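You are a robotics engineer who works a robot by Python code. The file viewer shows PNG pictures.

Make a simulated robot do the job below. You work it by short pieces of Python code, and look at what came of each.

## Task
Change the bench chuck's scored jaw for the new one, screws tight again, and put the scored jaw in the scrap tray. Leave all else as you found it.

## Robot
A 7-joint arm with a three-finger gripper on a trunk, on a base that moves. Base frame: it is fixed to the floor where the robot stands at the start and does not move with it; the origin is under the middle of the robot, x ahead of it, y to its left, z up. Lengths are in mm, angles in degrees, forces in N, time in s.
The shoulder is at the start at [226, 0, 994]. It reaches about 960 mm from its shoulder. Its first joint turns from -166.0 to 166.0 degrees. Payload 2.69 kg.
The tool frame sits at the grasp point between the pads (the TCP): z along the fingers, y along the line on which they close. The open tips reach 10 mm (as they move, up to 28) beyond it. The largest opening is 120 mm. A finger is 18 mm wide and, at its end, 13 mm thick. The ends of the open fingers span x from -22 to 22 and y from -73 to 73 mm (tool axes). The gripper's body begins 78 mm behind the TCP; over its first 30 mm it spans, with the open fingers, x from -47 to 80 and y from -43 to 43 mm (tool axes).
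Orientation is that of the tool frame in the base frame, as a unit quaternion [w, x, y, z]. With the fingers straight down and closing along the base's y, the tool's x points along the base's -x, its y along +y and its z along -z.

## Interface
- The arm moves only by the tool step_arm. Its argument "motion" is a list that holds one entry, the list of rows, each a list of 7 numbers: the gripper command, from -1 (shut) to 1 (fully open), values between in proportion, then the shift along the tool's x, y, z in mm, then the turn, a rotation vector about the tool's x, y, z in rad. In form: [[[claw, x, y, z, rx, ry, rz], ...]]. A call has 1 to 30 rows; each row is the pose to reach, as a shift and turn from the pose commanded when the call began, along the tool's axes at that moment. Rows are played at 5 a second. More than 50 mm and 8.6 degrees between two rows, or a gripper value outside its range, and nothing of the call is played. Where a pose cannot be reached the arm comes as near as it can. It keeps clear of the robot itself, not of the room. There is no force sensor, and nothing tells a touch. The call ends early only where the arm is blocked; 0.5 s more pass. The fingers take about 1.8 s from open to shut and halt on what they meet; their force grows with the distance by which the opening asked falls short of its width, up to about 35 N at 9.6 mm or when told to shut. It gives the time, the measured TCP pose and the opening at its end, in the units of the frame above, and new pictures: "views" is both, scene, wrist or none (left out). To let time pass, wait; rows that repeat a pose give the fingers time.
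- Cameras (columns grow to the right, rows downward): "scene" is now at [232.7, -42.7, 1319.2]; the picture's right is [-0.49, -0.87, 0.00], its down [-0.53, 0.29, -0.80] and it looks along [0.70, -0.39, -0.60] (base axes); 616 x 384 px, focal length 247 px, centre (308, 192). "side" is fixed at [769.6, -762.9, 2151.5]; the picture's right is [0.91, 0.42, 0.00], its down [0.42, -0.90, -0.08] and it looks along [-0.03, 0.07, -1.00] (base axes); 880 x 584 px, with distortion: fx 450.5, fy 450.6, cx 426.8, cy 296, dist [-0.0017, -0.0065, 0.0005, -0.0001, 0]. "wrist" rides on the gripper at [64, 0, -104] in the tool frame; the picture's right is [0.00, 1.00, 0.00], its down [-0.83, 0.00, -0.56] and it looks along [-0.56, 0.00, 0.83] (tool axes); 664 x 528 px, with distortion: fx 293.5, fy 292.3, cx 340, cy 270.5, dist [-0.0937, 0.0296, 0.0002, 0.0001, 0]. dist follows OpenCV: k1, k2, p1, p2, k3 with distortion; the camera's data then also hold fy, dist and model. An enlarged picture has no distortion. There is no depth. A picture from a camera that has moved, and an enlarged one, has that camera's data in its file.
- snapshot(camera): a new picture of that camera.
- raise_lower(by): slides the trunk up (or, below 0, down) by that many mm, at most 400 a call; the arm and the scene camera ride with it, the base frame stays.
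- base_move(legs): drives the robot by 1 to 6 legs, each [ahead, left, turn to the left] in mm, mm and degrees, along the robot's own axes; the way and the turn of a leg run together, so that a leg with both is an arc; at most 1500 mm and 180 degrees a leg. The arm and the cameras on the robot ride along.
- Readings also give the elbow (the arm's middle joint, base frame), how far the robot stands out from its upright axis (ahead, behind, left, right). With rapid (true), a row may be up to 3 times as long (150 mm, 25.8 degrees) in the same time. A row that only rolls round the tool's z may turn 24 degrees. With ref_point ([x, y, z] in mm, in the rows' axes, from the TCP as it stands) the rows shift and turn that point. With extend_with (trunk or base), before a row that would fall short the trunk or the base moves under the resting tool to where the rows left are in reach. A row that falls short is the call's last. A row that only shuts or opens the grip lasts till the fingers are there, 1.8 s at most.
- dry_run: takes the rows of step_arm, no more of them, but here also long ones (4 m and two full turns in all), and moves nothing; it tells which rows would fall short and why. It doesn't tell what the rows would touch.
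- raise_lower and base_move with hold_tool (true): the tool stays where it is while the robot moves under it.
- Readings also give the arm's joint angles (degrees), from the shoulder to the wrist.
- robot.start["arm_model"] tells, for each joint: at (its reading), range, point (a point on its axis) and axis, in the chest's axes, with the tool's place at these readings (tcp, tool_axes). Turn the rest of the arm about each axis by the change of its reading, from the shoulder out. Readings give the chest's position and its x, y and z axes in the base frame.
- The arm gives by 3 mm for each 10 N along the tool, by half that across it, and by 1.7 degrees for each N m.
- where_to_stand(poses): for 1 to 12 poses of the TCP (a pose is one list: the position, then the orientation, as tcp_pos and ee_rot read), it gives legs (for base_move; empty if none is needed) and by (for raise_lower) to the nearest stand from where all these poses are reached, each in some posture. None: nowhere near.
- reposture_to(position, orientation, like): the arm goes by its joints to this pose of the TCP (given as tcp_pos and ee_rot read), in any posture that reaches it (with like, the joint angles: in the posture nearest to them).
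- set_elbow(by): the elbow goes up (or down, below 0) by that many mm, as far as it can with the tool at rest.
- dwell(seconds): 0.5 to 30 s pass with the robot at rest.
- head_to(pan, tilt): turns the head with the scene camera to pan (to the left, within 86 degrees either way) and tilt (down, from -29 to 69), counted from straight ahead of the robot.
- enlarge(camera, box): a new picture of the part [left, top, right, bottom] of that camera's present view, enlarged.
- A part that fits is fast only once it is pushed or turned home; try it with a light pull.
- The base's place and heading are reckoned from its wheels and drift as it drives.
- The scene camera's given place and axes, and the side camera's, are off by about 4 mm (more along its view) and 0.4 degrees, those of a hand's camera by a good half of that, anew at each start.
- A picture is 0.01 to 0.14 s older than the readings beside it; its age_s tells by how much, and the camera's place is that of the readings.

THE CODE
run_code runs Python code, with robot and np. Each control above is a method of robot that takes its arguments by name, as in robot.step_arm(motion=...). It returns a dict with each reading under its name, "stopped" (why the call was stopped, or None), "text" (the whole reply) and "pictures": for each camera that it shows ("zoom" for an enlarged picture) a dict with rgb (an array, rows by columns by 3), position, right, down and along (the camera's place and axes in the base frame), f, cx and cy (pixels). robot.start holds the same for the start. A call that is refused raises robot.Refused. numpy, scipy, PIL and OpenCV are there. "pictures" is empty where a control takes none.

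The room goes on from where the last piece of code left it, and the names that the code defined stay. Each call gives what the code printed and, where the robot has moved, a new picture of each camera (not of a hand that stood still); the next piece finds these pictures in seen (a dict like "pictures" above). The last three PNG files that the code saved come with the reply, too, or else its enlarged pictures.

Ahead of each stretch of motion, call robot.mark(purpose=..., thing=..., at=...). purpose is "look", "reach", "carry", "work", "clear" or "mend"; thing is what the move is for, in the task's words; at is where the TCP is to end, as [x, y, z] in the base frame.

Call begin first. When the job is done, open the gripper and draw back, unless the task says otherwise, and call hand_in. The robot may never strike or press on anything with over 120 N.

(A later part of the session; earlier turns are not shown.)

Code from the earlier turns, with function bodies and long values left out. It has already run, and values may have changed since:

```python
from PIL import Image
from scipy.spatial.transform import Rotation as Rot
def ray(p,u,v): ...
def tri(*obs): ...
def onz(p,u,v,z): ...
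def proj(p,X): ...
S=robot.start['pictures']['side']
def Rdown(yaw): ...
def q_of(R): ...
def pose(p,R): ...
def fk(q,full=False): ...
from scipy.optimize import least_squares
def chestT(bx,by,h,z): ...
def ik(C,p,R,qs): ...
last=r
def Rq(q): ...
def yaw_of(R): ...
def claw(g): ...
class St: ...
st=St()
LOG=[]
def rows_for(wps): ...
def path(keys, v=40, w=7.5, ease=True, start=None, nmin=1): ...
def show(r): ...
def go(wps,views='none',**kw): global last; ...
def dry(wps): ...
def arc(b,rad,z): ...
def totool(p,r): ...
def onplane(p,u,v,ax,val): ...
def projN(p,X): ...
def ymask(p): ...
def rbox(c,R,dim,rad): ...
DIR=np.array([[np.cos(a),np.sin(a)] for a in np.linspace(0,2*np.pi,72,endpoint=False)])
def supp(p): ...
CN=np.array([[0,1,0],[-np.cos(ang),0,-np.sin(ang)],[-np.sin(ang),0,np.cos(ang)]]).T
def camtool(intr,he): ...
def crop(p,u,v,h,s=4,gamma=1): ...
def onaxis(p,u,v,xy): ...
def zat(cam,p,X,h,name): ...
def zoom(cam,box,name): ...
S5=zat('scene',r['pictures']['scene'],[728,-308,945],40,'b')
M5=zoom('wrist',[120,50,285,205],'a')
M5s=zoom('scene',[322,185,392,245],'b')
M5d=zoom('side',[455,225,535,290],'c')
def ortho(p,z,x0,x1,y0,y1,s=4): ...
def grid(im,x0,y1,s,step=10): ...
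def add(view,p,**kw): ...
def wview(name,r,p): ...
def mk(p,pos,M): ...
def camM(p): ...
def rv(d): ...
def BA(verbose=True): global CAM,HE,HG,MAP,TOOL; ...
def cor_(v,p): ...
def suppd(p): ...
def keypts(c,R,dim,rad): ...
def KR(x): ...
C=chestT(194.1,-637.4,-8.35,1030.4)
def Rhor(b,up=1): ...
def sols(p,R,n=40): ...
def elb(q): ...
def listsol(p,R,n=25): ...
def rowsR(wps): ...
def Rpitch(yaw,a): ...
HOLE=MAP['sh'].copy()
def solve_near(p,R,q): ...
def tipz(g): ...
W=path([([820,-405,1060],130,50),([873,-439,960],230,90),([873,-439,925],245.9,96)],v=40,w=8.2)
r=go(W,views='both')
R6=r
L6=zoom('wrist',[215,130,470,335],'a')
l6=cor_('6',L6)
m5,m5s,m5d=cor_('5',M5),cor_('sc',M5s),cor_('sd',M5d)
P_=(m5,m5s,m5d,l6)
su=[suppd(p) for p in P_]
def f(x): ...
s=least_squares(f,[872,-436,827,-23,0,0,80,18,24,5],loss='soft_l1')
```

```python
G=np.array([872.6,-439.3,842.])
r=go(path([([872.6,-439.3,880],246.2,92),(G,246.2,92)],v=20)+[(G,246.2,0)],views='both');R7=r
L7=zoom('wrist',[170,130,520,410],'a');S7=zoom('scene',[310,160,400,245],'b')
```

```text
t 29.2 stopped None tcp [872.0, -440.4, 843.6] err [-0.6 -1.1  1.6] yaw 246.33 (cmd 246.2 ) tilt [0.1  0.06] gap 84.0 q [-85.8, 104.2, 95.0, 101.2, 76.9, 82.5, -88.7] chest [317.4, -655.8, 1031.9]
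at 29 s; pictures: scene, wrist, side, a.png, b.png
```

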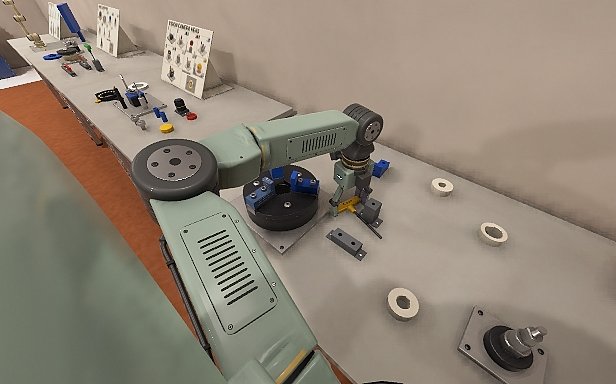

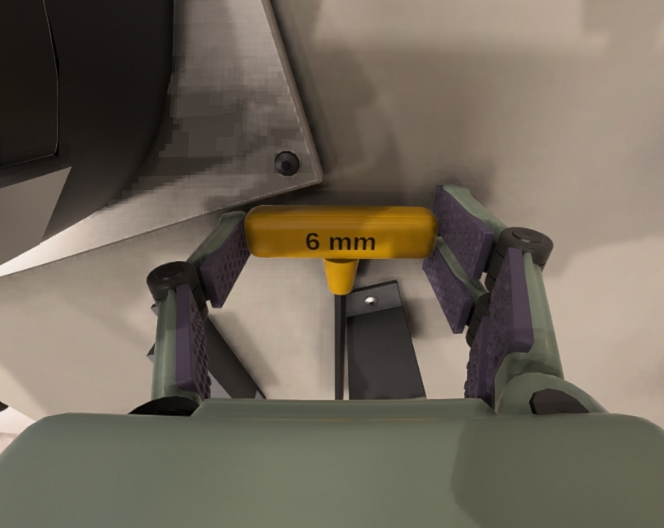

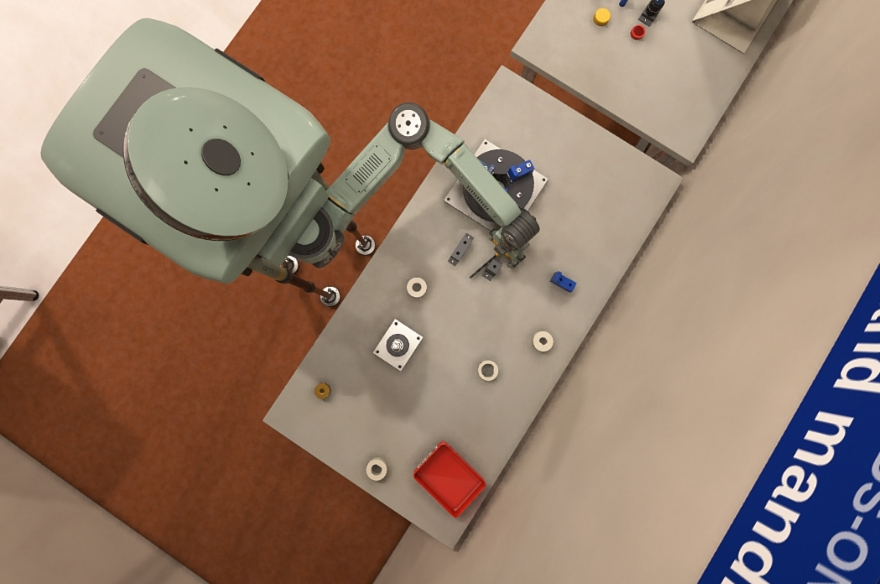

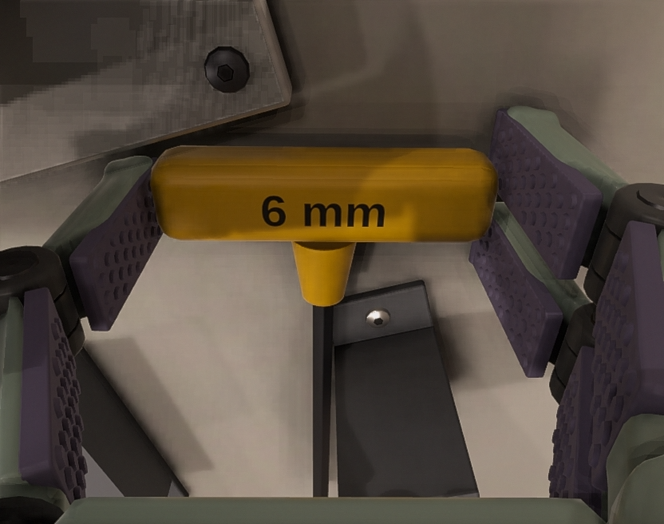

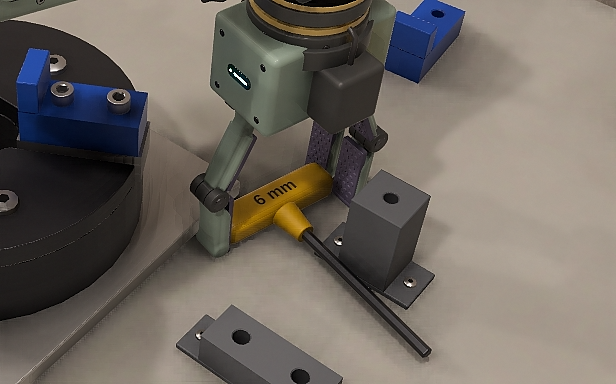

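```python
def pathR(keys,start,v=35,w=7.0,ease=True):
    # keys: (pos,yaw,pitch,gap)
    X=np.array([np.r_[k[0],k[1],k[2],k[3]] for k in [start]+list(keys)],float);D=np.diff(X,axis=0)
    seg=np.maximum(np.maximum(np.linalg.norm(D[:,:3],axis=1)/v,np.hypot(D[:,3],D[:,4])/w),1e-3);s=np.r_[0,np.cumsum(seg)];L=s[-1]
    n=int(np.ceil(L))+(2 if ease and L>2 else 0);wt=np.ones(n)
    if ease and L>2: wt[0]=.5;wt[-1]=.3;wt[-2]=.7
    t=np.cumsum(wt)/wt.sum()*L;Y=np.array([np.interp(t,s,X[:,i]) for i in range(6)]).T
    return [(y[:3],Rpitch(y[3],y[4]),y[5]) for y in Y]
def goR(wps,views='none'):
    global last
    for i in range(0,len(wps),30):
        part=wps[i:i+30];a=dict(motion=[rowsR(part)])
        if views!='none' and i+30>=len(wps): a['views']=views
        r=robot.step_arm(**a);last=r;LOG.append(r)
        st.p=np.array(part[-1][0],float);st.R=part[-1][1];st.g=float(part[-1][2])
        print('t',r['time_s'],'stopped',r['stopped'],'tcp',r['tcp_pos'],'err',np.array(r['tcp_pos'])-st.p,'rot err',np.degrees((Rq(r['ee_rot'])*st.R.inv()).as_rotvec()),'gap',r['finger_gap'],'q',r['joint angles'],'elbow',r['elbow'])
        if r['stopped'] or 'short' in r['text']: print(r['text']);break
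    return r
HOLE=MAP['sh'].copy()
for b in (-33,-36):
    R=Rpitch(180+b,90);pe=np.r_[HOLE[:2],1024]-R.apply([0,0,15.5])
    keys=[(G+[-.5,0,12],246.2,0,0),(G+[-3,0,75],246.2,0,0),([872,-455,990],205,12,0),([866,-480,1025],165,45,0),(pe,180+b,90,0)]
    WR=pathR(keys,(G,246.2,0,0),w=7.2);print(len(WR))
    print(robot.dry_run(motion=[rowsR(WR[1::2]+[WR[-1],(pe-[0,0,30],R,0),(pe-[0,0,64],R,0)])])['text'])
    q=np.array(R7['joint angles'])
    for p,R_,g in WR[::2]+[WR[-1],(pe-[0,0,64],R,0)]:
        q,e=ik(C,p,R_,q);print(np.round(q),round(e,1),np.round(elb(q)))
```

```text
25
every row is in reach
[-86. 105.  94. 101.  75.  84. -88.] 0.0 [ 526. -338. 1124.]
[-87. 109.  88.  99.  71.  89. -85.] 0.0 [ 520. -345. 1152.]
[-87. 111.  85. 101.  73.  89. -75.] 0.0 [ 516. -348. 1161.]
[-89. 112.  82. 103.  74.  89. -64.] 0.0 [ 507. -348. 1167.]
[-91. 111.  77. 105.  75.  89. -52.] 0.0 [ 495. -345. 1168.]
[-95. 109.  73. 112.  80.  83. -45.] 0.0 [ 468. -335. 1157.]
[-100.  105.   69.  118.   84.   78.  -36.] 0.0 [ 439. -324. 1133.]
[-104.   98.   66.  122.   85.   72.  -25.] 0.0 [ 413. -314. 1096.]
[-107.   90.   64.  124.   84.   67.  -13.] 0.0 [ 394. -309. 1047.]
[-111.   79.   64.  128.   86.   58.   -4.] 0.0 [ 370. -315.  980.]
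[-114.   68.   65.  129.   84.   52.    8.] 0.0 [ 359. -335.  907.]
[-114.   55.   66.  128.   78.   49.   23.] 0.0 [ 364. -371.  834.]
[-114.   48.   65.  127.   74.   49.   31.] 0.0 [ 372. -393.  802.]
[-114.   48.   65.  127.   74.   49.   31.] 0.0 [ 372. -393.  802.]
[-120.   40.   73.  126.   75.   52.   40.] 0.0 [ 362. -435.  761.]
25
every row is in reach
[-86. 105.  94. 101.  75.  84. -88.] 0.0 [ 526. -338. 1124.]
[-87. 110.  88.  99.  71.  89. -85.] 0.0 [ 520. -345. 1152.]
[-87. 111.  85. 101.  73.  89. -75.] 0.0 [ 516. -348. 1162.]
[-89. 112.  81. 103.  74.  89. -64.] 0.0 [ 507. -348. 1167.]
[-91. 111.  77. 105.  75.  89. -52.] 0.0 [ 495. -345. 1168.]
[-95. 109.  73. 112.  80.  83. -44.] 0.0 [ 467. -335. 1156.]
[-100.  104.   69.  118.   84.   77.  -36.] 0.0 [ 438. -323. 1131.]
[-104.   98.   66.  122.   85.   71.  -25.] 0.0 [ 412. -314. 1093.]
[-107.   89.   64.  124.   85.   66.  -12.] 0.0 [ 392. -309. 1043.]
[-111.   79.   64.  127.   85.   58.   -2.] 0.0 [ 371. -316.  975.]
[-113.   67.   64.  128.   82.   53.   11.] 0.0 [ 363. -336.  901.]
[-113.   54.   64.  126.   75.   52.   27.] 0.0 [ 372. -371.  831.]
[-112.   48.   64.  125.   70.   52.   34.] 0.0 [ 381. -392.  801.]
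[-112.   48.   64.  125.   70.   52.   34.] 0.0 [ 381. -392.  801.]
[-117.   40.   70.  124.   72.   55.   43.] 0.0 [ 371. -433.  761.]
at 29 s; pictures: scene, wrist, side
```

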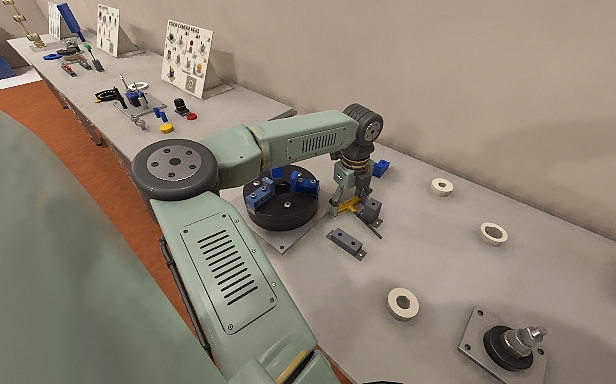

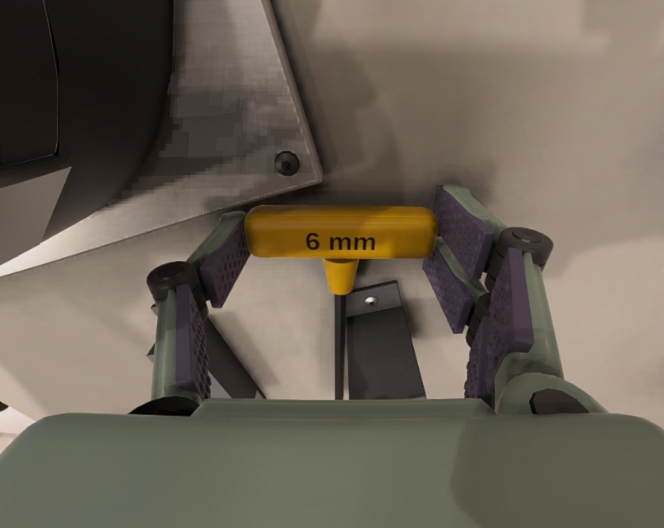

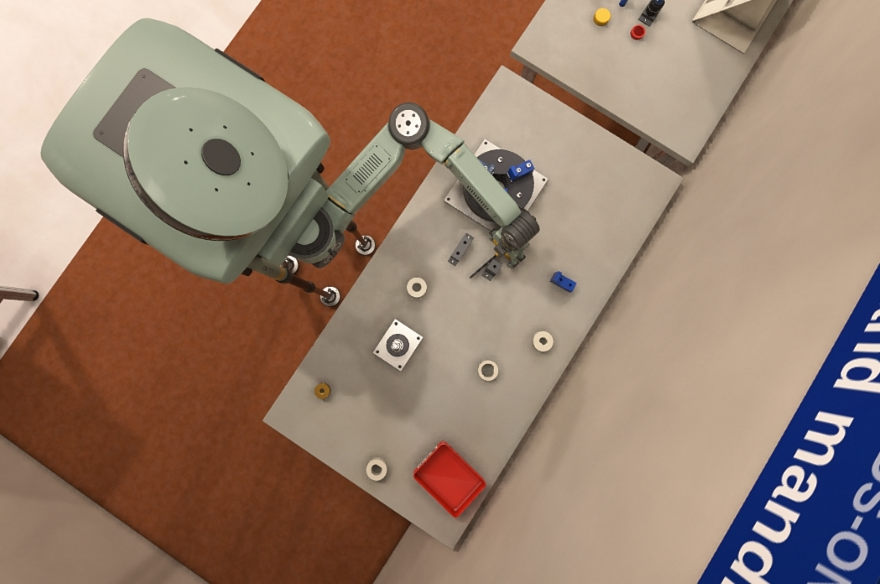

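```python
b=-33;R=Rpitch(180+b,90);pe=np.r_[HOLE[:2],1024]-R.apply([0,0,15.5])
keys=[(G+[-.5,0,12],246.2,0,0),(G+[-3,0,75],246.2,0,0),([872,-455,990],205,12,0),([866,-480,1025],165,45,0),(pe,180+b,90,0)]
robot.mark(purpose='mend',thing='hex key',at=[float(a) for a in pe-[0,0,66]])
WR=pathR(keys,(G,246.2,0,0),v=25,w=6.5);print(len(WR))
r=goR(WR,views='both');R8=r
S8=zoom('scene',[340,130,420,225],'a');L8=zoom('wrist',[270,190,420,410],'b');D8=zoom('side',[455,225,535,295],'c')
```

```text
28
t 35.1 stopped None tcp [854.1, -501.2, 1024.4] err [-0.55 -0.87  0.4 ] rot err [-0.03  0.18  0.05] gap 84.0 q [-113.2, 47.0, 64.1, 127.5, 75.2, 50.8, 30.1] elbow [380.6, -399.3, 796.0]
at 35 s; pictures: scene, wrist, side, a.png, b.png, c.png
```

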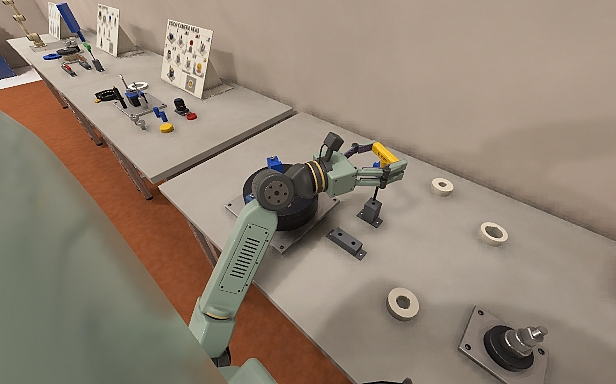

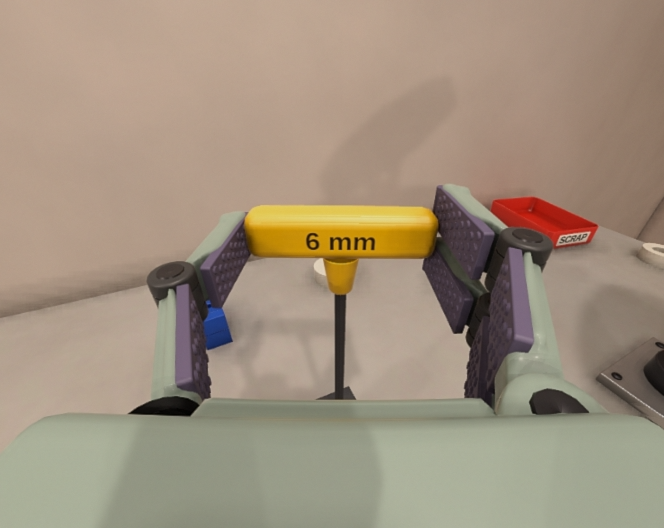

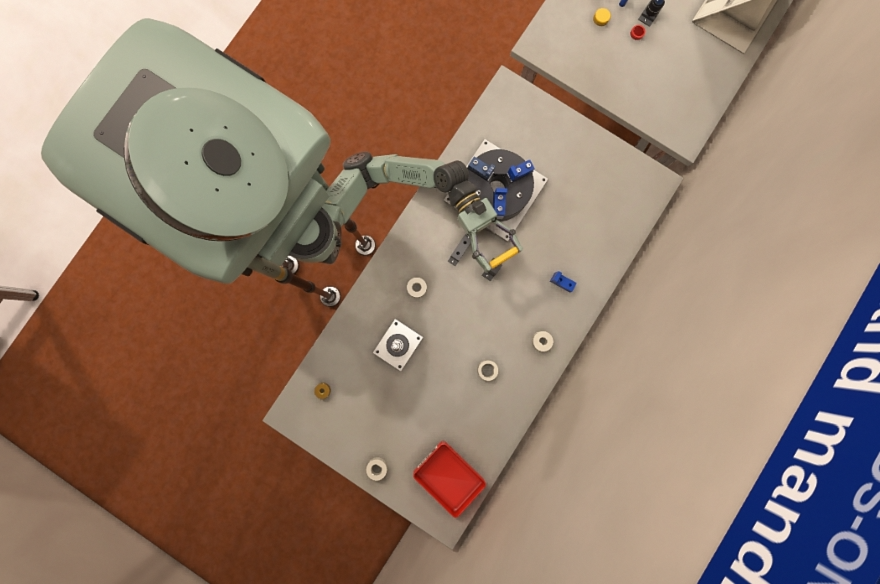

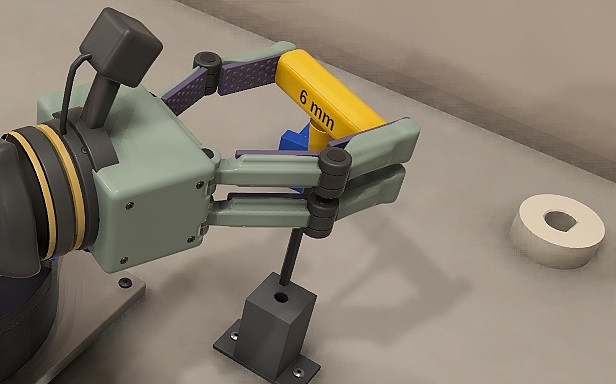

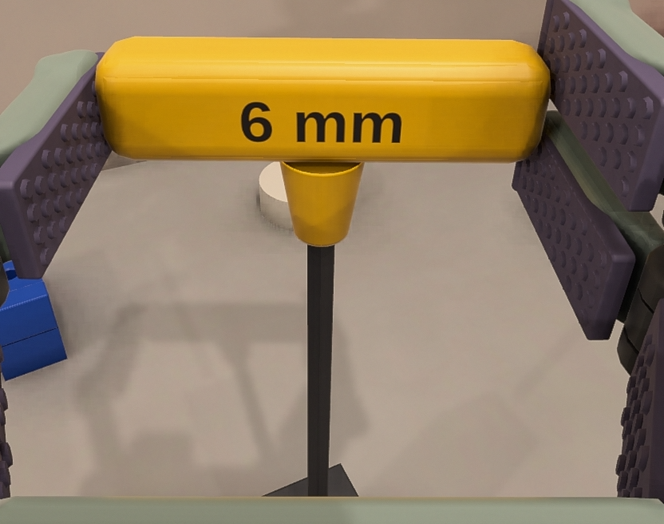

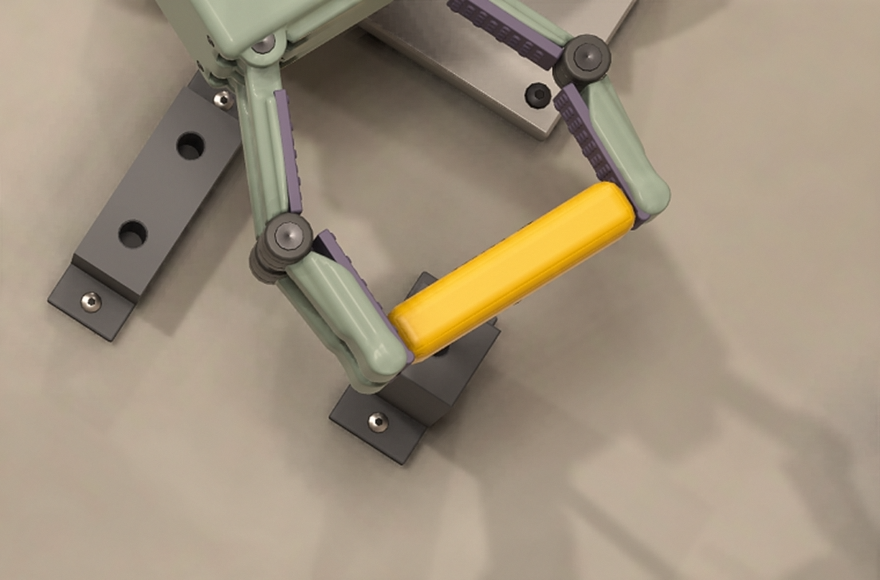

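```python
S8t=zoom('scene',[358,188,390,220],'a')
def wcam(r,p):
    # best estimate of tool pose from both readings, then the calibrated camera
    R1_=Rq(r['ee_rot']);R2_=Rot.from_matrix(camM(p)@(rv(HG[3:])@CN).T);Rm=Rot.concatenate([R1_,R2_]).mean().as_matrix()
    o=(np.array(r['tcp_pos'])+p['position']-Rm@(np.array([64,0,-104])+HG[:3]))/2
    return mk(p,o+Rm@(np.array([64,0,-104])+HE[:3]),Rm@rv(HE[3:])@CN),o,Rm
l8,o8,Rm8=wcam(R8,L8)
sd=cor_('sd',S)
e1=onz(sd,503,66,818.5);e2=onz(sd,263,420,818.5);print(e1,e2)
q,e=ik(C,pe-[0,0,62],R,np.array(R8['joint angles']));T,pts=fk(q,True);E=(C@np.r_[pts[3],1])[:3];Wp=(C@np.r_[pts[5],1])[:3]
t=(e2-e1)/np.linalg.norm(e2-e1);d=Wp-E;n=np.cross(t,d);n/=np.linalg.norm(n);print(E,Wp,'forearm axis to edge',abs(n@(E-e1)))
print('stand corner seen by wrist',proj(l8,MAP['sA']),'(341,464)')
Image.fromarray(crop(S8t,*[int(a) for a in proj(cor_('sc',S8t),HOLE+[0,0,5])],70,5,.6)).save('b.png');print(proj(cor_('sc',S8t),HOLE+[0,0,5]),proj(cor_('sc',S8t),HOLE))
```

```text
[633.89  87.84 818.5 ] [  451.37 -1193.31   818.5 ]
[ 367.8  -439.66  755.83] [ 657.23 -372.12  961.97] forearm axis to edge 62.57538197663231
stand corner seen by wrist [339.93 468.5 ] (341,464)
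[305.18 168.79] [300.87 185.1 ]
at 35 s; pictures: a.png, b.png
```

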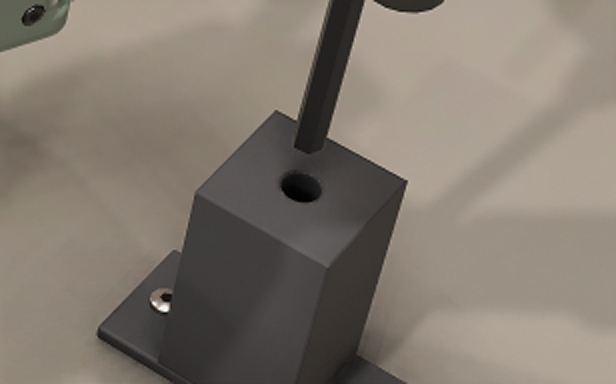

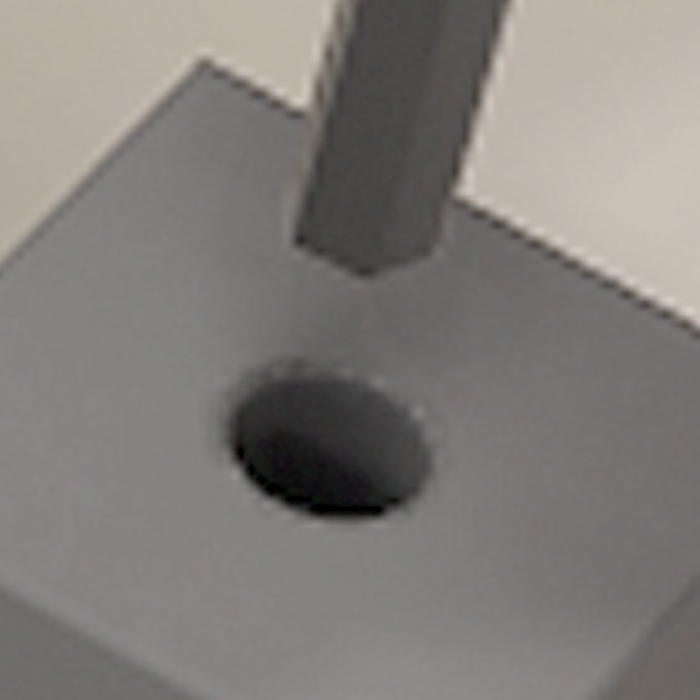

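```python
s8=cor_('sc',S8t)
o1,d1=ray(l8,321,250);_,d2=ray(l8,318,495);n=np.cross(d1,d2);o,d=ray(s8,309,142.4);tip=o+d*((o1-o)@n)/(d@n)
print('tip',tip,'on z',onz(s8,309,142.4,o8[2]+1.5-133.1),'hole',onz(s8,300.6,186,HOLE[2]),'tool',o8)
r=robot.set_elbow(by=70);print(r['text'])
S9t=zoom('scene',[358,188,390,220],'a');print(S9t['position'],S8t['position'])
Image.fromarray(crop(S9t,305,168,70,5,.6)).save('b.png')
```

```text
tip [ 866.82 -508.34  891.61] on z [ 865.61 -508.61  892.82] hole [ 867.37 -508.83  878.18] tool [ 854.44 -501.23 1024.42]
time_s: 36.1
tcp_pos: [853.9, -501.0, 1024.7]
ee_rot: [0.201, 0.68, -0.2, 0.676]
finger_gap: 84.0
joint angles: [-120.0, 62.1, 76.0, 127.5, 61.1, 36.0, 38.6]
elbow: [329.6, -356.0, 871.3]
trunk travel left (down, up): [-607.0, 6.0]
robot x, y, heading: [194.1, -637.4, -8.4]
stands out: [677.0, 306.0, 390.0, 306.0]
chest position: [318.0, -654.1, 1030.7]
chest axes: [[0.9895, -0.1447, 0.0001], [0.1447, 0.9895, 0.0], [-0.0001, 0.0, 1.0]]
head pan, tilt: [42.0, 43.9]
[ 417.2 -614.  1346. ] [ 417.5 -614.  1345.2]
at 36 s; pictures: scene, wrist, side, a.png, b.png
```

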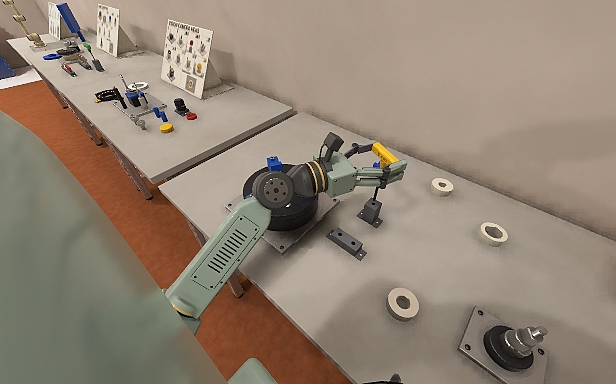

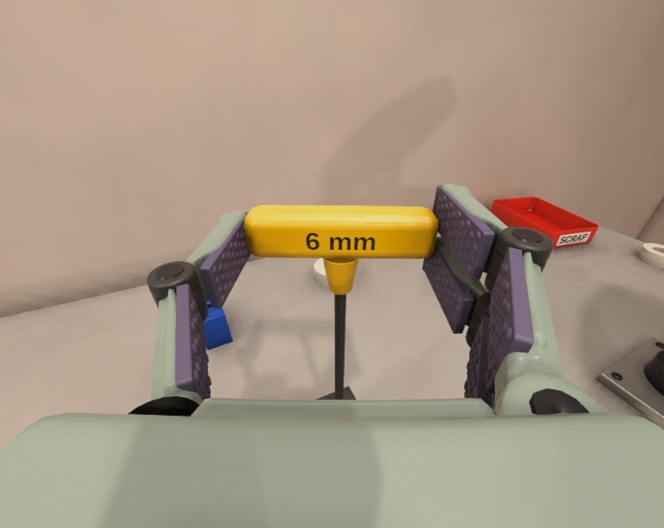

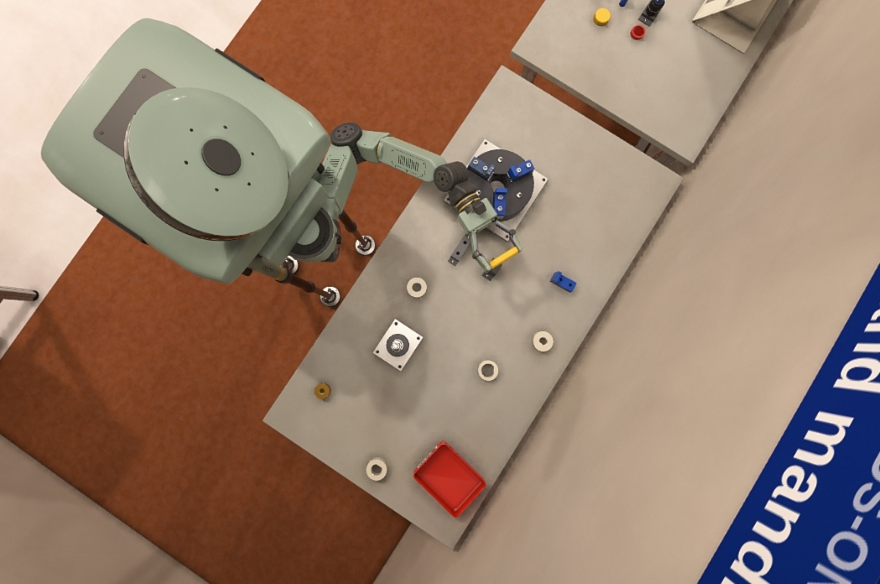

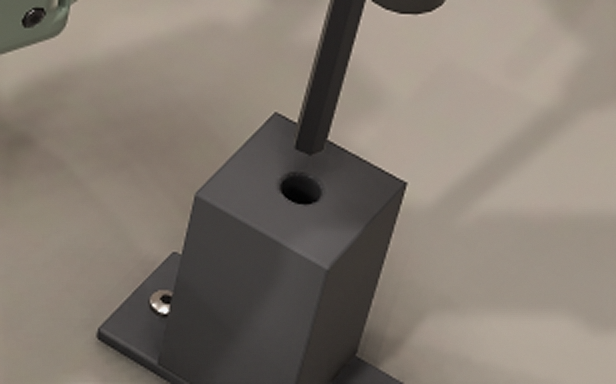

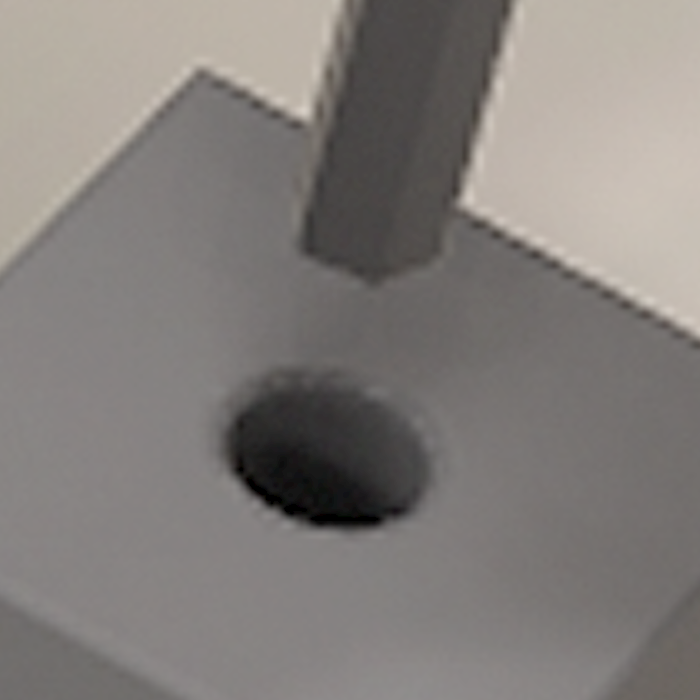

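```python
p1=pe+[0.4,-0.1,0]
WR=[(p1-[0,0,d],R,0) for d in (5,10,14,19,28,40,52,61,66,68.5)]
r=goR(WR,views='both');R10=r
S10=zoom('scene',[340,150,420,235],'a');L10=zoom('wrist',[270,190,420,410],'b')
```

```text
t 38.9 stopped None tcp [854.6, -501.2, 956.3] err [-0.45 -0.77  0.8 ] rot err [-0.01  0.26  0.23] gap 84.0 q [-121.4, 42.8, 76.4, 126.2, 73.3, 49.3, 41.7] elbow [352.9, -426.7, 773.3]
at 39 s; pictures: scene, wrist, side, a.png, b.png
```

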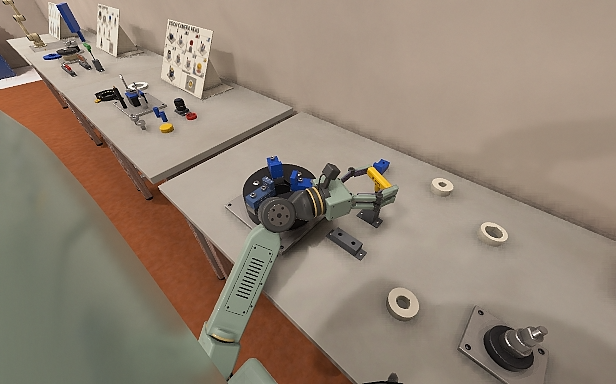

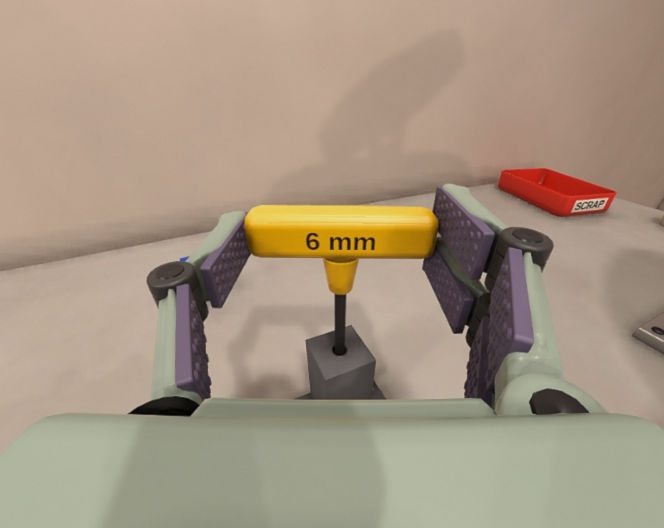

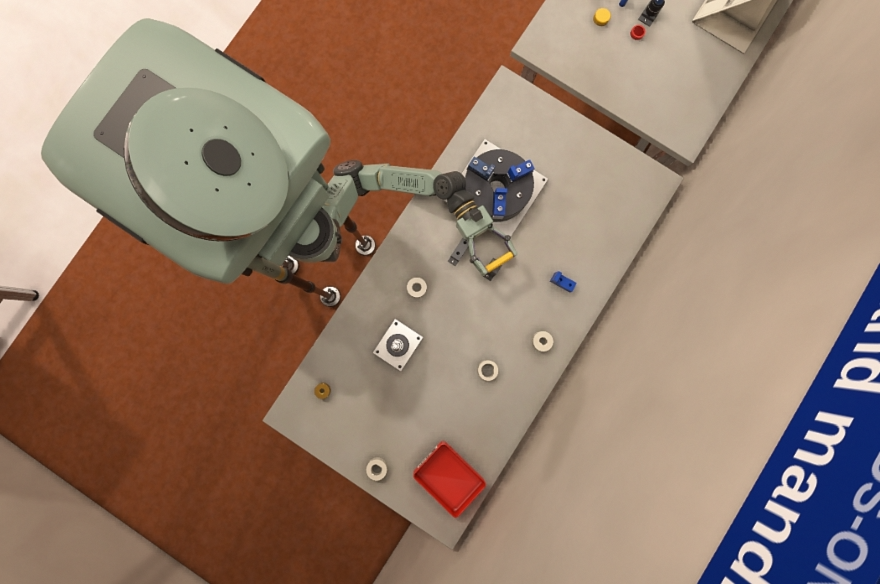

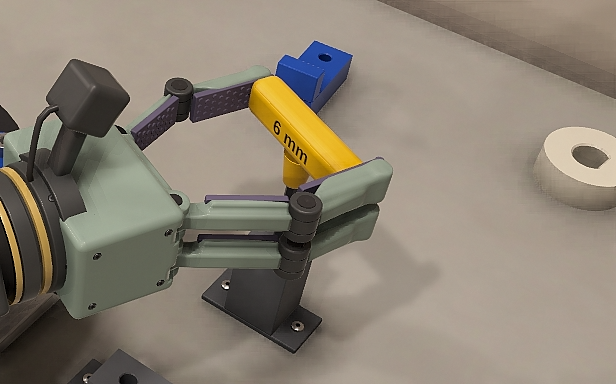

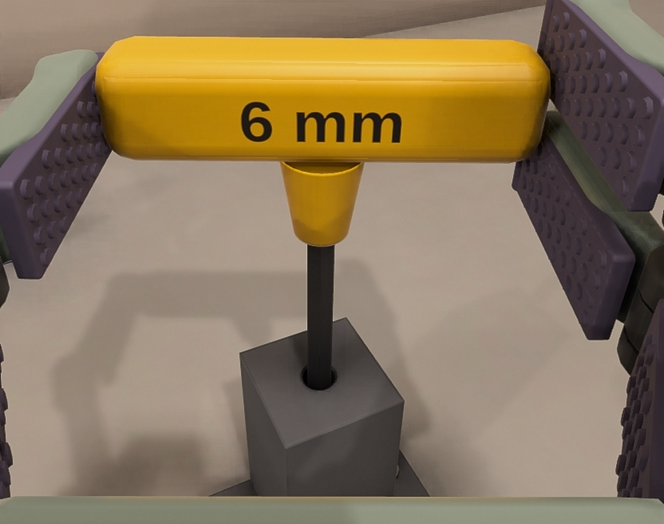

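```python
hc=st.p+R.apply([1.5,0,15.5])+[-.3,-.7,0];print(hc)
ts=np.r_[.03,np.linspace(.09,.92,12),.975,1]
WR=[(st.p.copy(),R,100)]
for t in ts:
    Rt=Rpitch(147,90*(1-t));off=(1-t)*(R.inv().apply(hc-st.p))+t*np.array([0,0,5.])
    WR.append((hc-Rt.apply(off),Rt,100))
q=np.array(R10['joint angles'])
for p,R_,g in WR[1::2]+[WR[-1]]:
    q,e=ik(C,p,R_,q);print(np.round(q),round(e,1),np.round(elb(q)))
print(robot.dry_run(motion=[rowsR(WR)])['text'])
r=goR(WR,views='both');R11=r;st.yaw=147
L11=zoom('wrist',[215,130,470,335],'a');S11=zoom('scene',[340,140,420,235],'b')
```

```text
[ 867.74 -509.57  957.  ]
[-121.   45.   76.  126.   74.   49.   39.] 0.0 [ 349. -414.  783.]
[-117.   57.   73.  127.   78.   52.   27.] 0.0 [ 350. -368.  843.]
[-112.   69.   71.  126.   80.   58.   17.] 0.0 [ 366. -331.  914.]
[-107.   81.   70.  123.   79.   65.   10.] 0.0 [ 394. -312.  984.]
[-101.   90.   70.  118.   76.   73.    6.] 0.0 [ 432. -309. 1045.]
[-94.  99.  72. 113.  74.  82.   3.] 0.0 [ 475. -319. 1096.]
[-87. 105.  76. 106.  71.  91.   2.] 0.0 [ 521. -339. 1133.]
[-82. 108.  79. 102.  70.  96.   2.] 0.0 [ 546. -353. 1147.]
[-82. 108.  79. 102.  70.  96.   2.] 0.0 [ 546. -353. 1147.]
every row is in reach
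t 42.9 stopped None tcp [867.7, -509.4, 963.0] err [-0.04  0.17  1.  ] rot err [-0.25 -0.04 -0.1 ] gap 99.8 q [-82.4, 108.6, 79.8, 102.4, 69.4, 95.3, 2.1] elbow [543.3, -353.2, 1153.2]
at 43 s; pictures: scene, wrist, side, a.png, b.png
```

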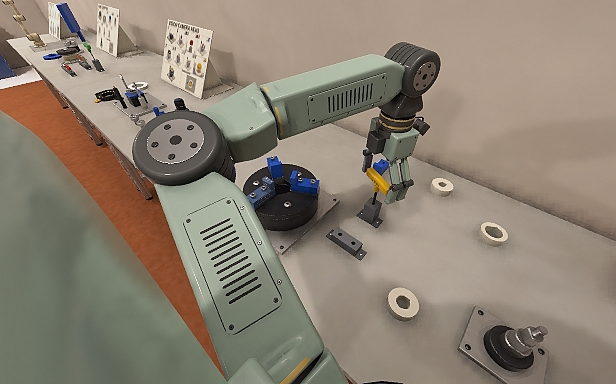

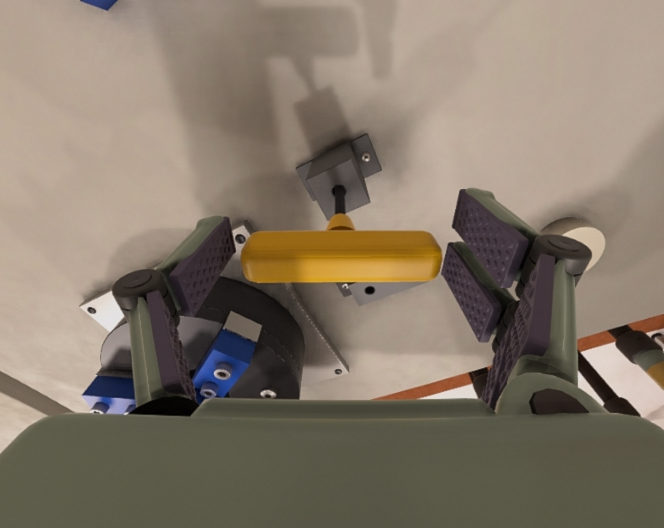

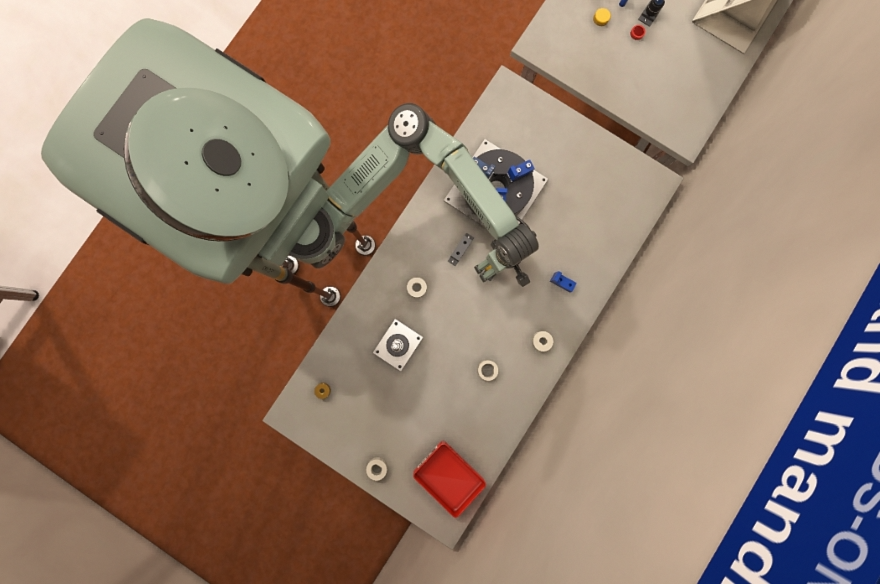

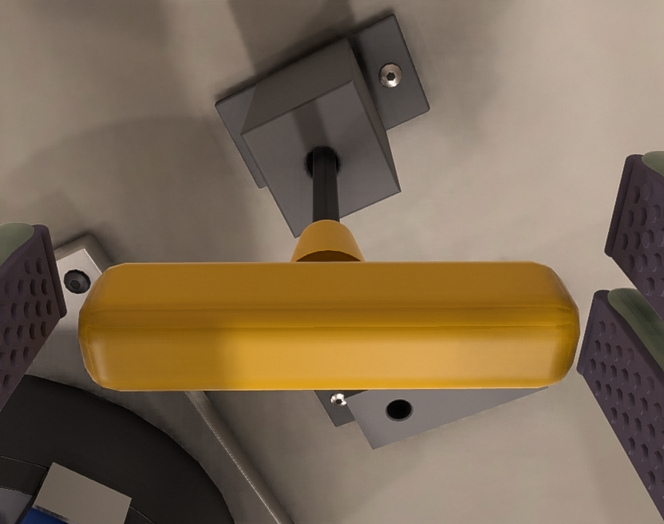

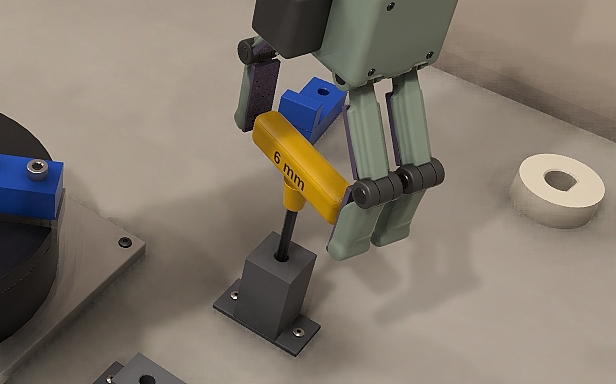

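```python
def keyfit(p,x0=(0,0,5,0,0,0),fixed=None):
    c=camtool(p,HE);su=suppd(p)
    def Rk(x): return Rot.from_euler('xyz',x[3:6],degrees=True)*Rot.from_matrix([[0,1,0],[1,0,0],[0,0,-1]])
    def f(x):
        P=keypts(x[:3],Rk(x),(84,18,22),x[6])
        return np.r_[(projN(c,P)@DIR.T).max(0)-su,x[3:5]*.2]
    s=least_squares(f,np.r_[x0,6.5],loss='soft_l1');return s.x,s.fun.std()
print(keyfit(L11))
l11,o11,Rm11=wcam(R11,L11);print(o11,'hole in tool',Rm11.T@(HOLE-o11),'seen',proj(l11,HOLE))
ct=camtool(L11,HE);print('hole seen in tool',onplane(ct,323,161,2,o11[2]-HOLE[2]))
print('L8 fit',keyfit(L8,(1.5,0,15,0,0,0)) if 0 else '')
s11=cor_('sc',S11);su=suppd(S11)
vv,uu_=np.nonzero(ymask(S11));print(uu_.min(),uu_.max(),vv.min(),vv.max())
x,_=keyfit(L11);P=keypts(x[:3],Rot.from_euler('xyz',x[3:6],degrees=True)*Rot.from_matrix([[0,1,0],[1,0,0],[0,0,-1]]),(84,18,22),x[6]);uv=projN(s11,P@Rm11.T+o11);print(uv.min(0),uv.max(0),proj(s11,HOLE))
Image.fromarray(crop(L11,324,190,60,6,.7)).save('a.png')
```

```text
(array([-4.72, -0.04,  6.44,  1.06,  2.53,  0.05,  6.32]), np.float64(0.5388585797803195))
[ 868.49 -510.73  963.11] hole in tool [-2.   -1.51 84.92] seen [322.67 163.74]
hole seen in tool [-1.27 -1.42 84.93]
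L8 fit 
252 349 111 224
[252.45 109.31] [358.94 224.7 ] [281.38 256.38]
at 43 s; pictures: a.png
```

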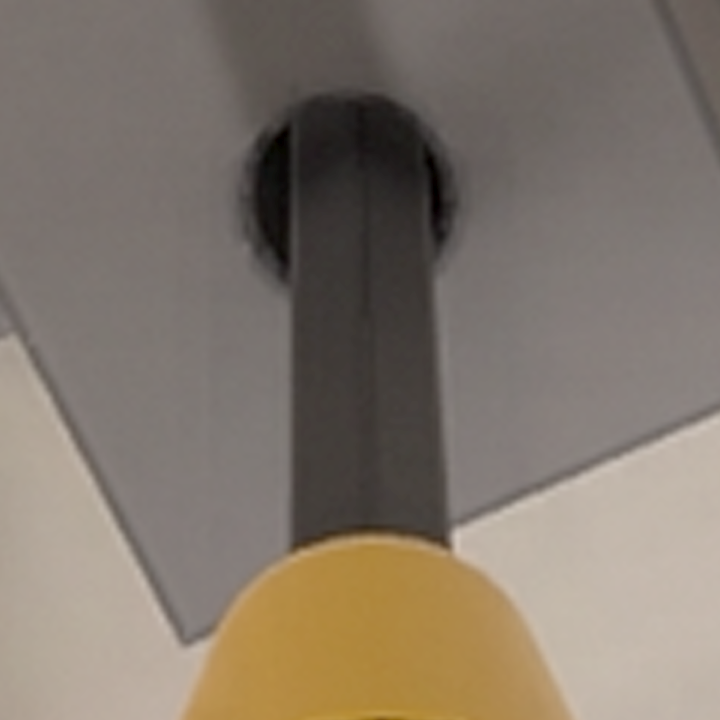

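```python
robot.mark(purpose='mend',thing='hex key',at=[864,-507,962])
pg=st.p+Rm11@np.array([-4.9,-1.2,0]);Rg=Rpitch(147,2.0)
r=goR([(st.p+(pg-st.p)*.6,Rpitch(147,1.2),96),(pg,Rg,92),(pg,Rg,0)],views='wrist');R12=r
L12=zoom('wrist',[215,130,470,335],'a');print(keyfit(L12))
up=-Rg.apply([0,0,1])
robot.mark(purpose='carry',thing='hex key',at=[693,-272,1075])
r=goR([(pg+up*8,Rg,0),(pg+up*22,Rg,0),(pg+up*42,Rg,0),(pg+up*60,Rg,0),(pg+up*72+[0,0,3],Rpitch(147,1),0),(pg+up*72+[0,0,12],Rpitch(147,0),0)],views='both');R13=r;st.yaw=147
L13=zoom('wrist',[215,130,470,335],'b');print(keyfit(L13));L13t=zoom('wrist',[305,150,375,215],'c');S13t=zoom('scene',[358,178,392,212],'s13')
```

```text
t 44.5 stopped None tcp [863.3, -505.9, 963.5] err [-1.   -0.01  1.52] rot err [ 0.03 -0.28 -0.13] gap 83.5 q [-84.5, 107.9, 78.7, 104.1, 69.8, 93.9, 2.3] elbow [531.0, -348.9, 1146.4]
(array([-0.96,  0.18,  9.32,  1.43,  1.2 ,  1.18,  5.26]), np.float64(2.119443434235863))
t 46.1 stopped None tcp [861.8, -504.8, 1047.2] err [-0.39 -0.28  1.26] rot err [-0.17 -0.19  0.01] gap 83.5 q [-81.9, 113.1, 72.5, 95.6, 64.5, 103.6, 4.3] elbow [540.8, -366.3, 1182.4]
(array([-0.54,  0.17,  8.68,  1.12,  0.59,  1.02,  5.48]), np.float64(1.70428433507666))
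at 46 s; pictures: scene, wrist, side, b.png, c.png, s13.png
```

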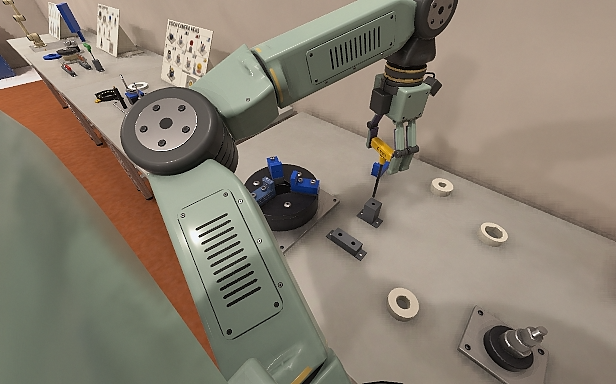

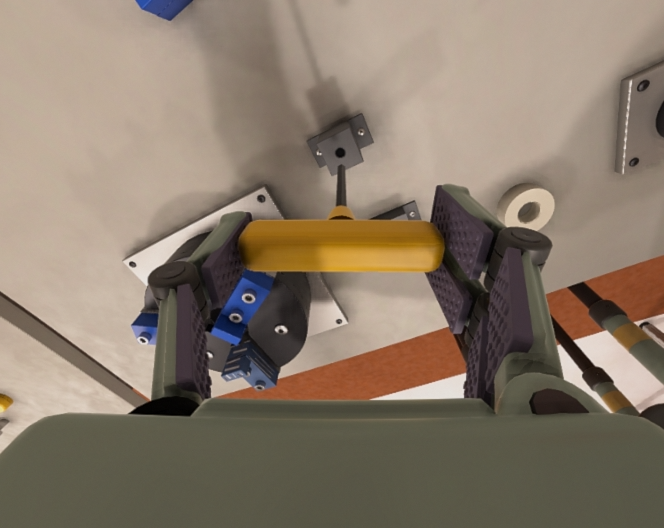

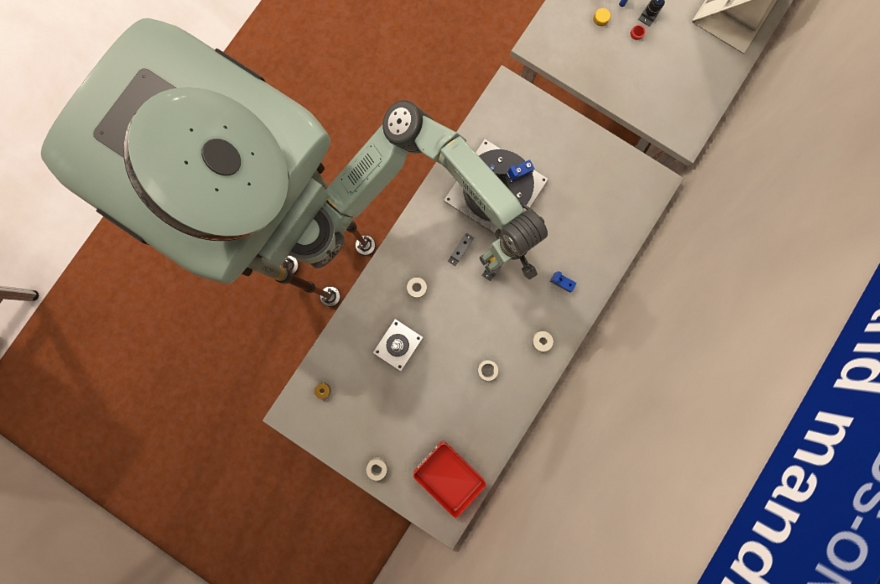

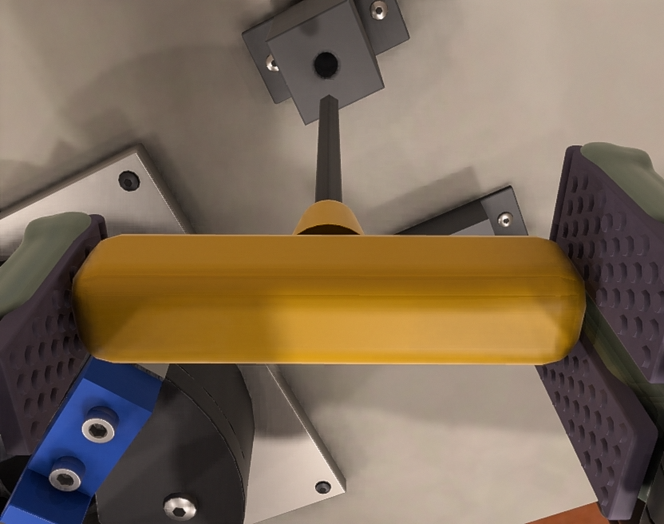

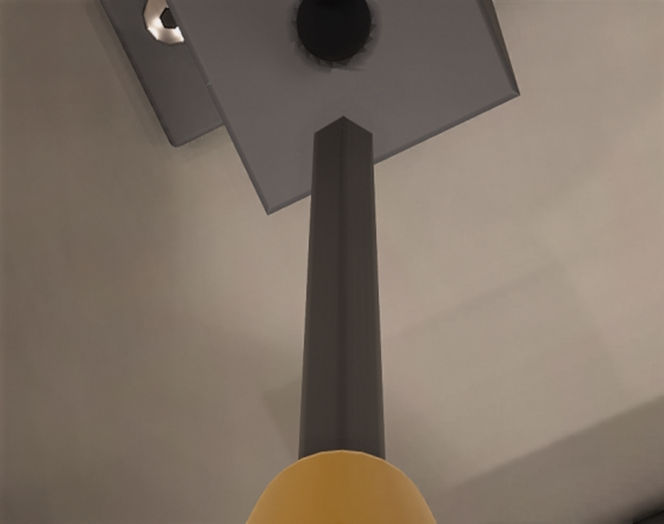

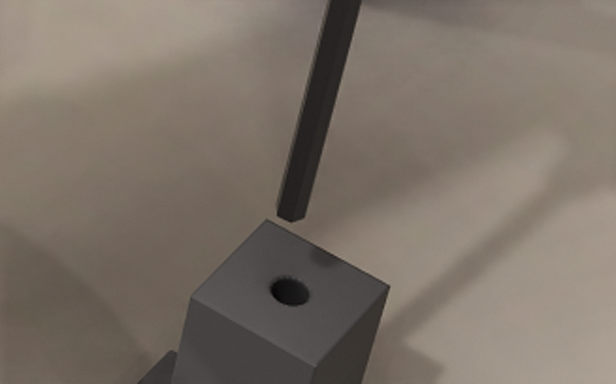

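```python
l13,o13,Rm13=wcam(R13,L13t)
def scam(p):
    q=cor_('sc',p);q['position']=q['position']+(p['position']-S5['position']);return q
ct=camtool(L13t,HE)
for z in (138,140,142): print([onplane(ct,u,v,2,z) for u,v in [(344,116),(314,133),(373,134)]])
c=(onplane(ct,344,116,2,140)-[3.46,0,0]);uv=proj(ct,c);X,e=tri((l13,*uv),(scam(S13t),291,211));print(X,e,Rm13.T@(X-o13), 'hole',proj(scam(S13t),HOLE))
TIP=c.copy();print(TIP)
SO=MAP['so'].copy();SI=MAP['si'].copy();print(SO,SI)
def at_tip(X,yaw): return np.array(X,float)-Rdown(yaw).apply(TIP)
h=at_tip(SO+[0,0,9],52);print(h)
W=path([([850,-490,1075],138,0),([790,-410,1100],100,0),([712,-296,1096],60,0),(h+[0,0,10],52,0),(h,52,0)],v=35,w=7);print(len(W));dry(W)
```

```text
[array([  3.07,   0.34, 138.  ]), array([  1.39,  -2.7 , 138.  ]), array([  1.31,   3.31, 138.  ])]
[array([  2.6 ,   0.35, 140.  ]), array([  0.9 ,  -2.72, 140.  ]), array([  0.82,   3.34, 140.  ])]
[array([  2.12,   0.36, 142.  ]), array([  0.42,  -2.74, 142.  ]), array([  0.33,   3.37, 142.  ])]
[ 861.53 -505.7   907.38] [0.22 0.22] [ -0.65   0.52 139.75] hole [290.3  291.35]
[ -0.86   0.35 140.  ]
[ 692.67 -271.79  924.11] [ 724.45 -276.86  925.67]
[ 692.42 -272.69 1073.11]
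16
every row is in reach
at 46 s; pictures: scene, wrist, side
```

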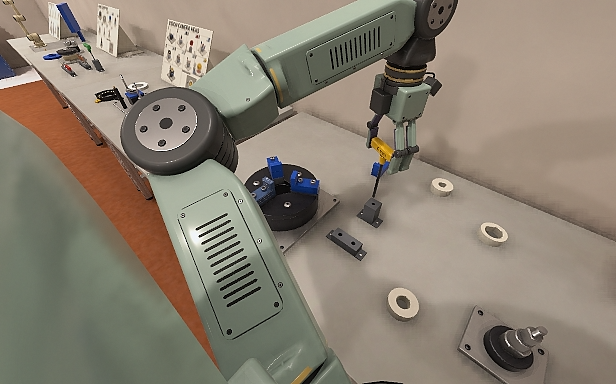

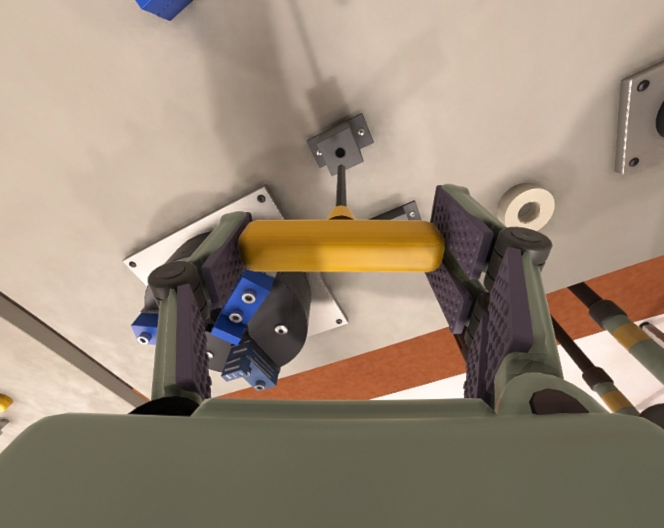

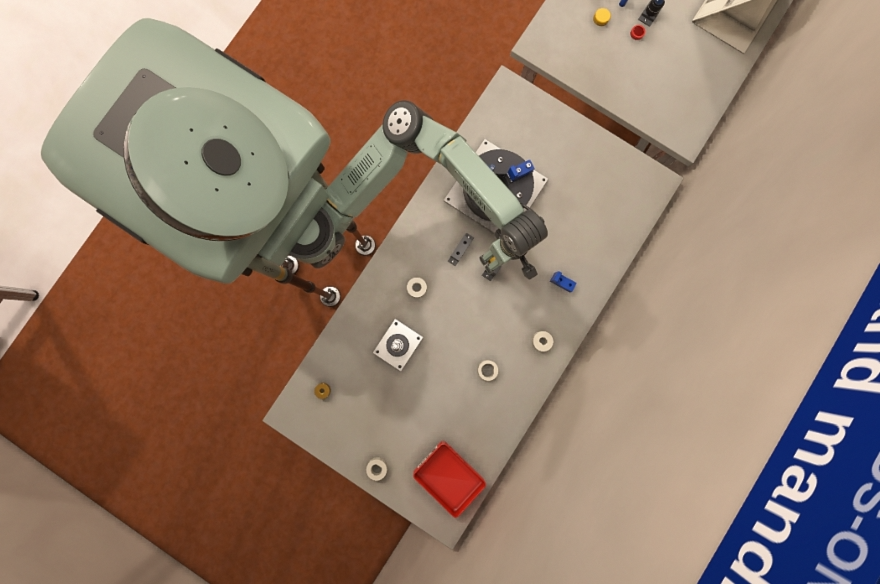

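```python
r=go(W,views='both');R14=r
TB=[305,135,375,195]
L14=zoom('wrist',TB,'a');L14w=zoom('wrist',[230,100,450,260],'b');S14=zoom('scene',[240,176,276,204],'c')
```

```text
t 49.8 stopped None tcp [691.9, -273.7, 1074.2] err [-0.52 -1.01  1.09] yaw 52.1 (cmd 52.0 ) tilt [-0.1   0.21] gap 83.5 q [-112.8, 110.2, 67.2, 90.6, 68.2, 111.1, 133.5] chest [318.3, -657.1, 1030.1]
at 50 s; pictures: scene, wrist, side, a.png, b.png, c.png
```

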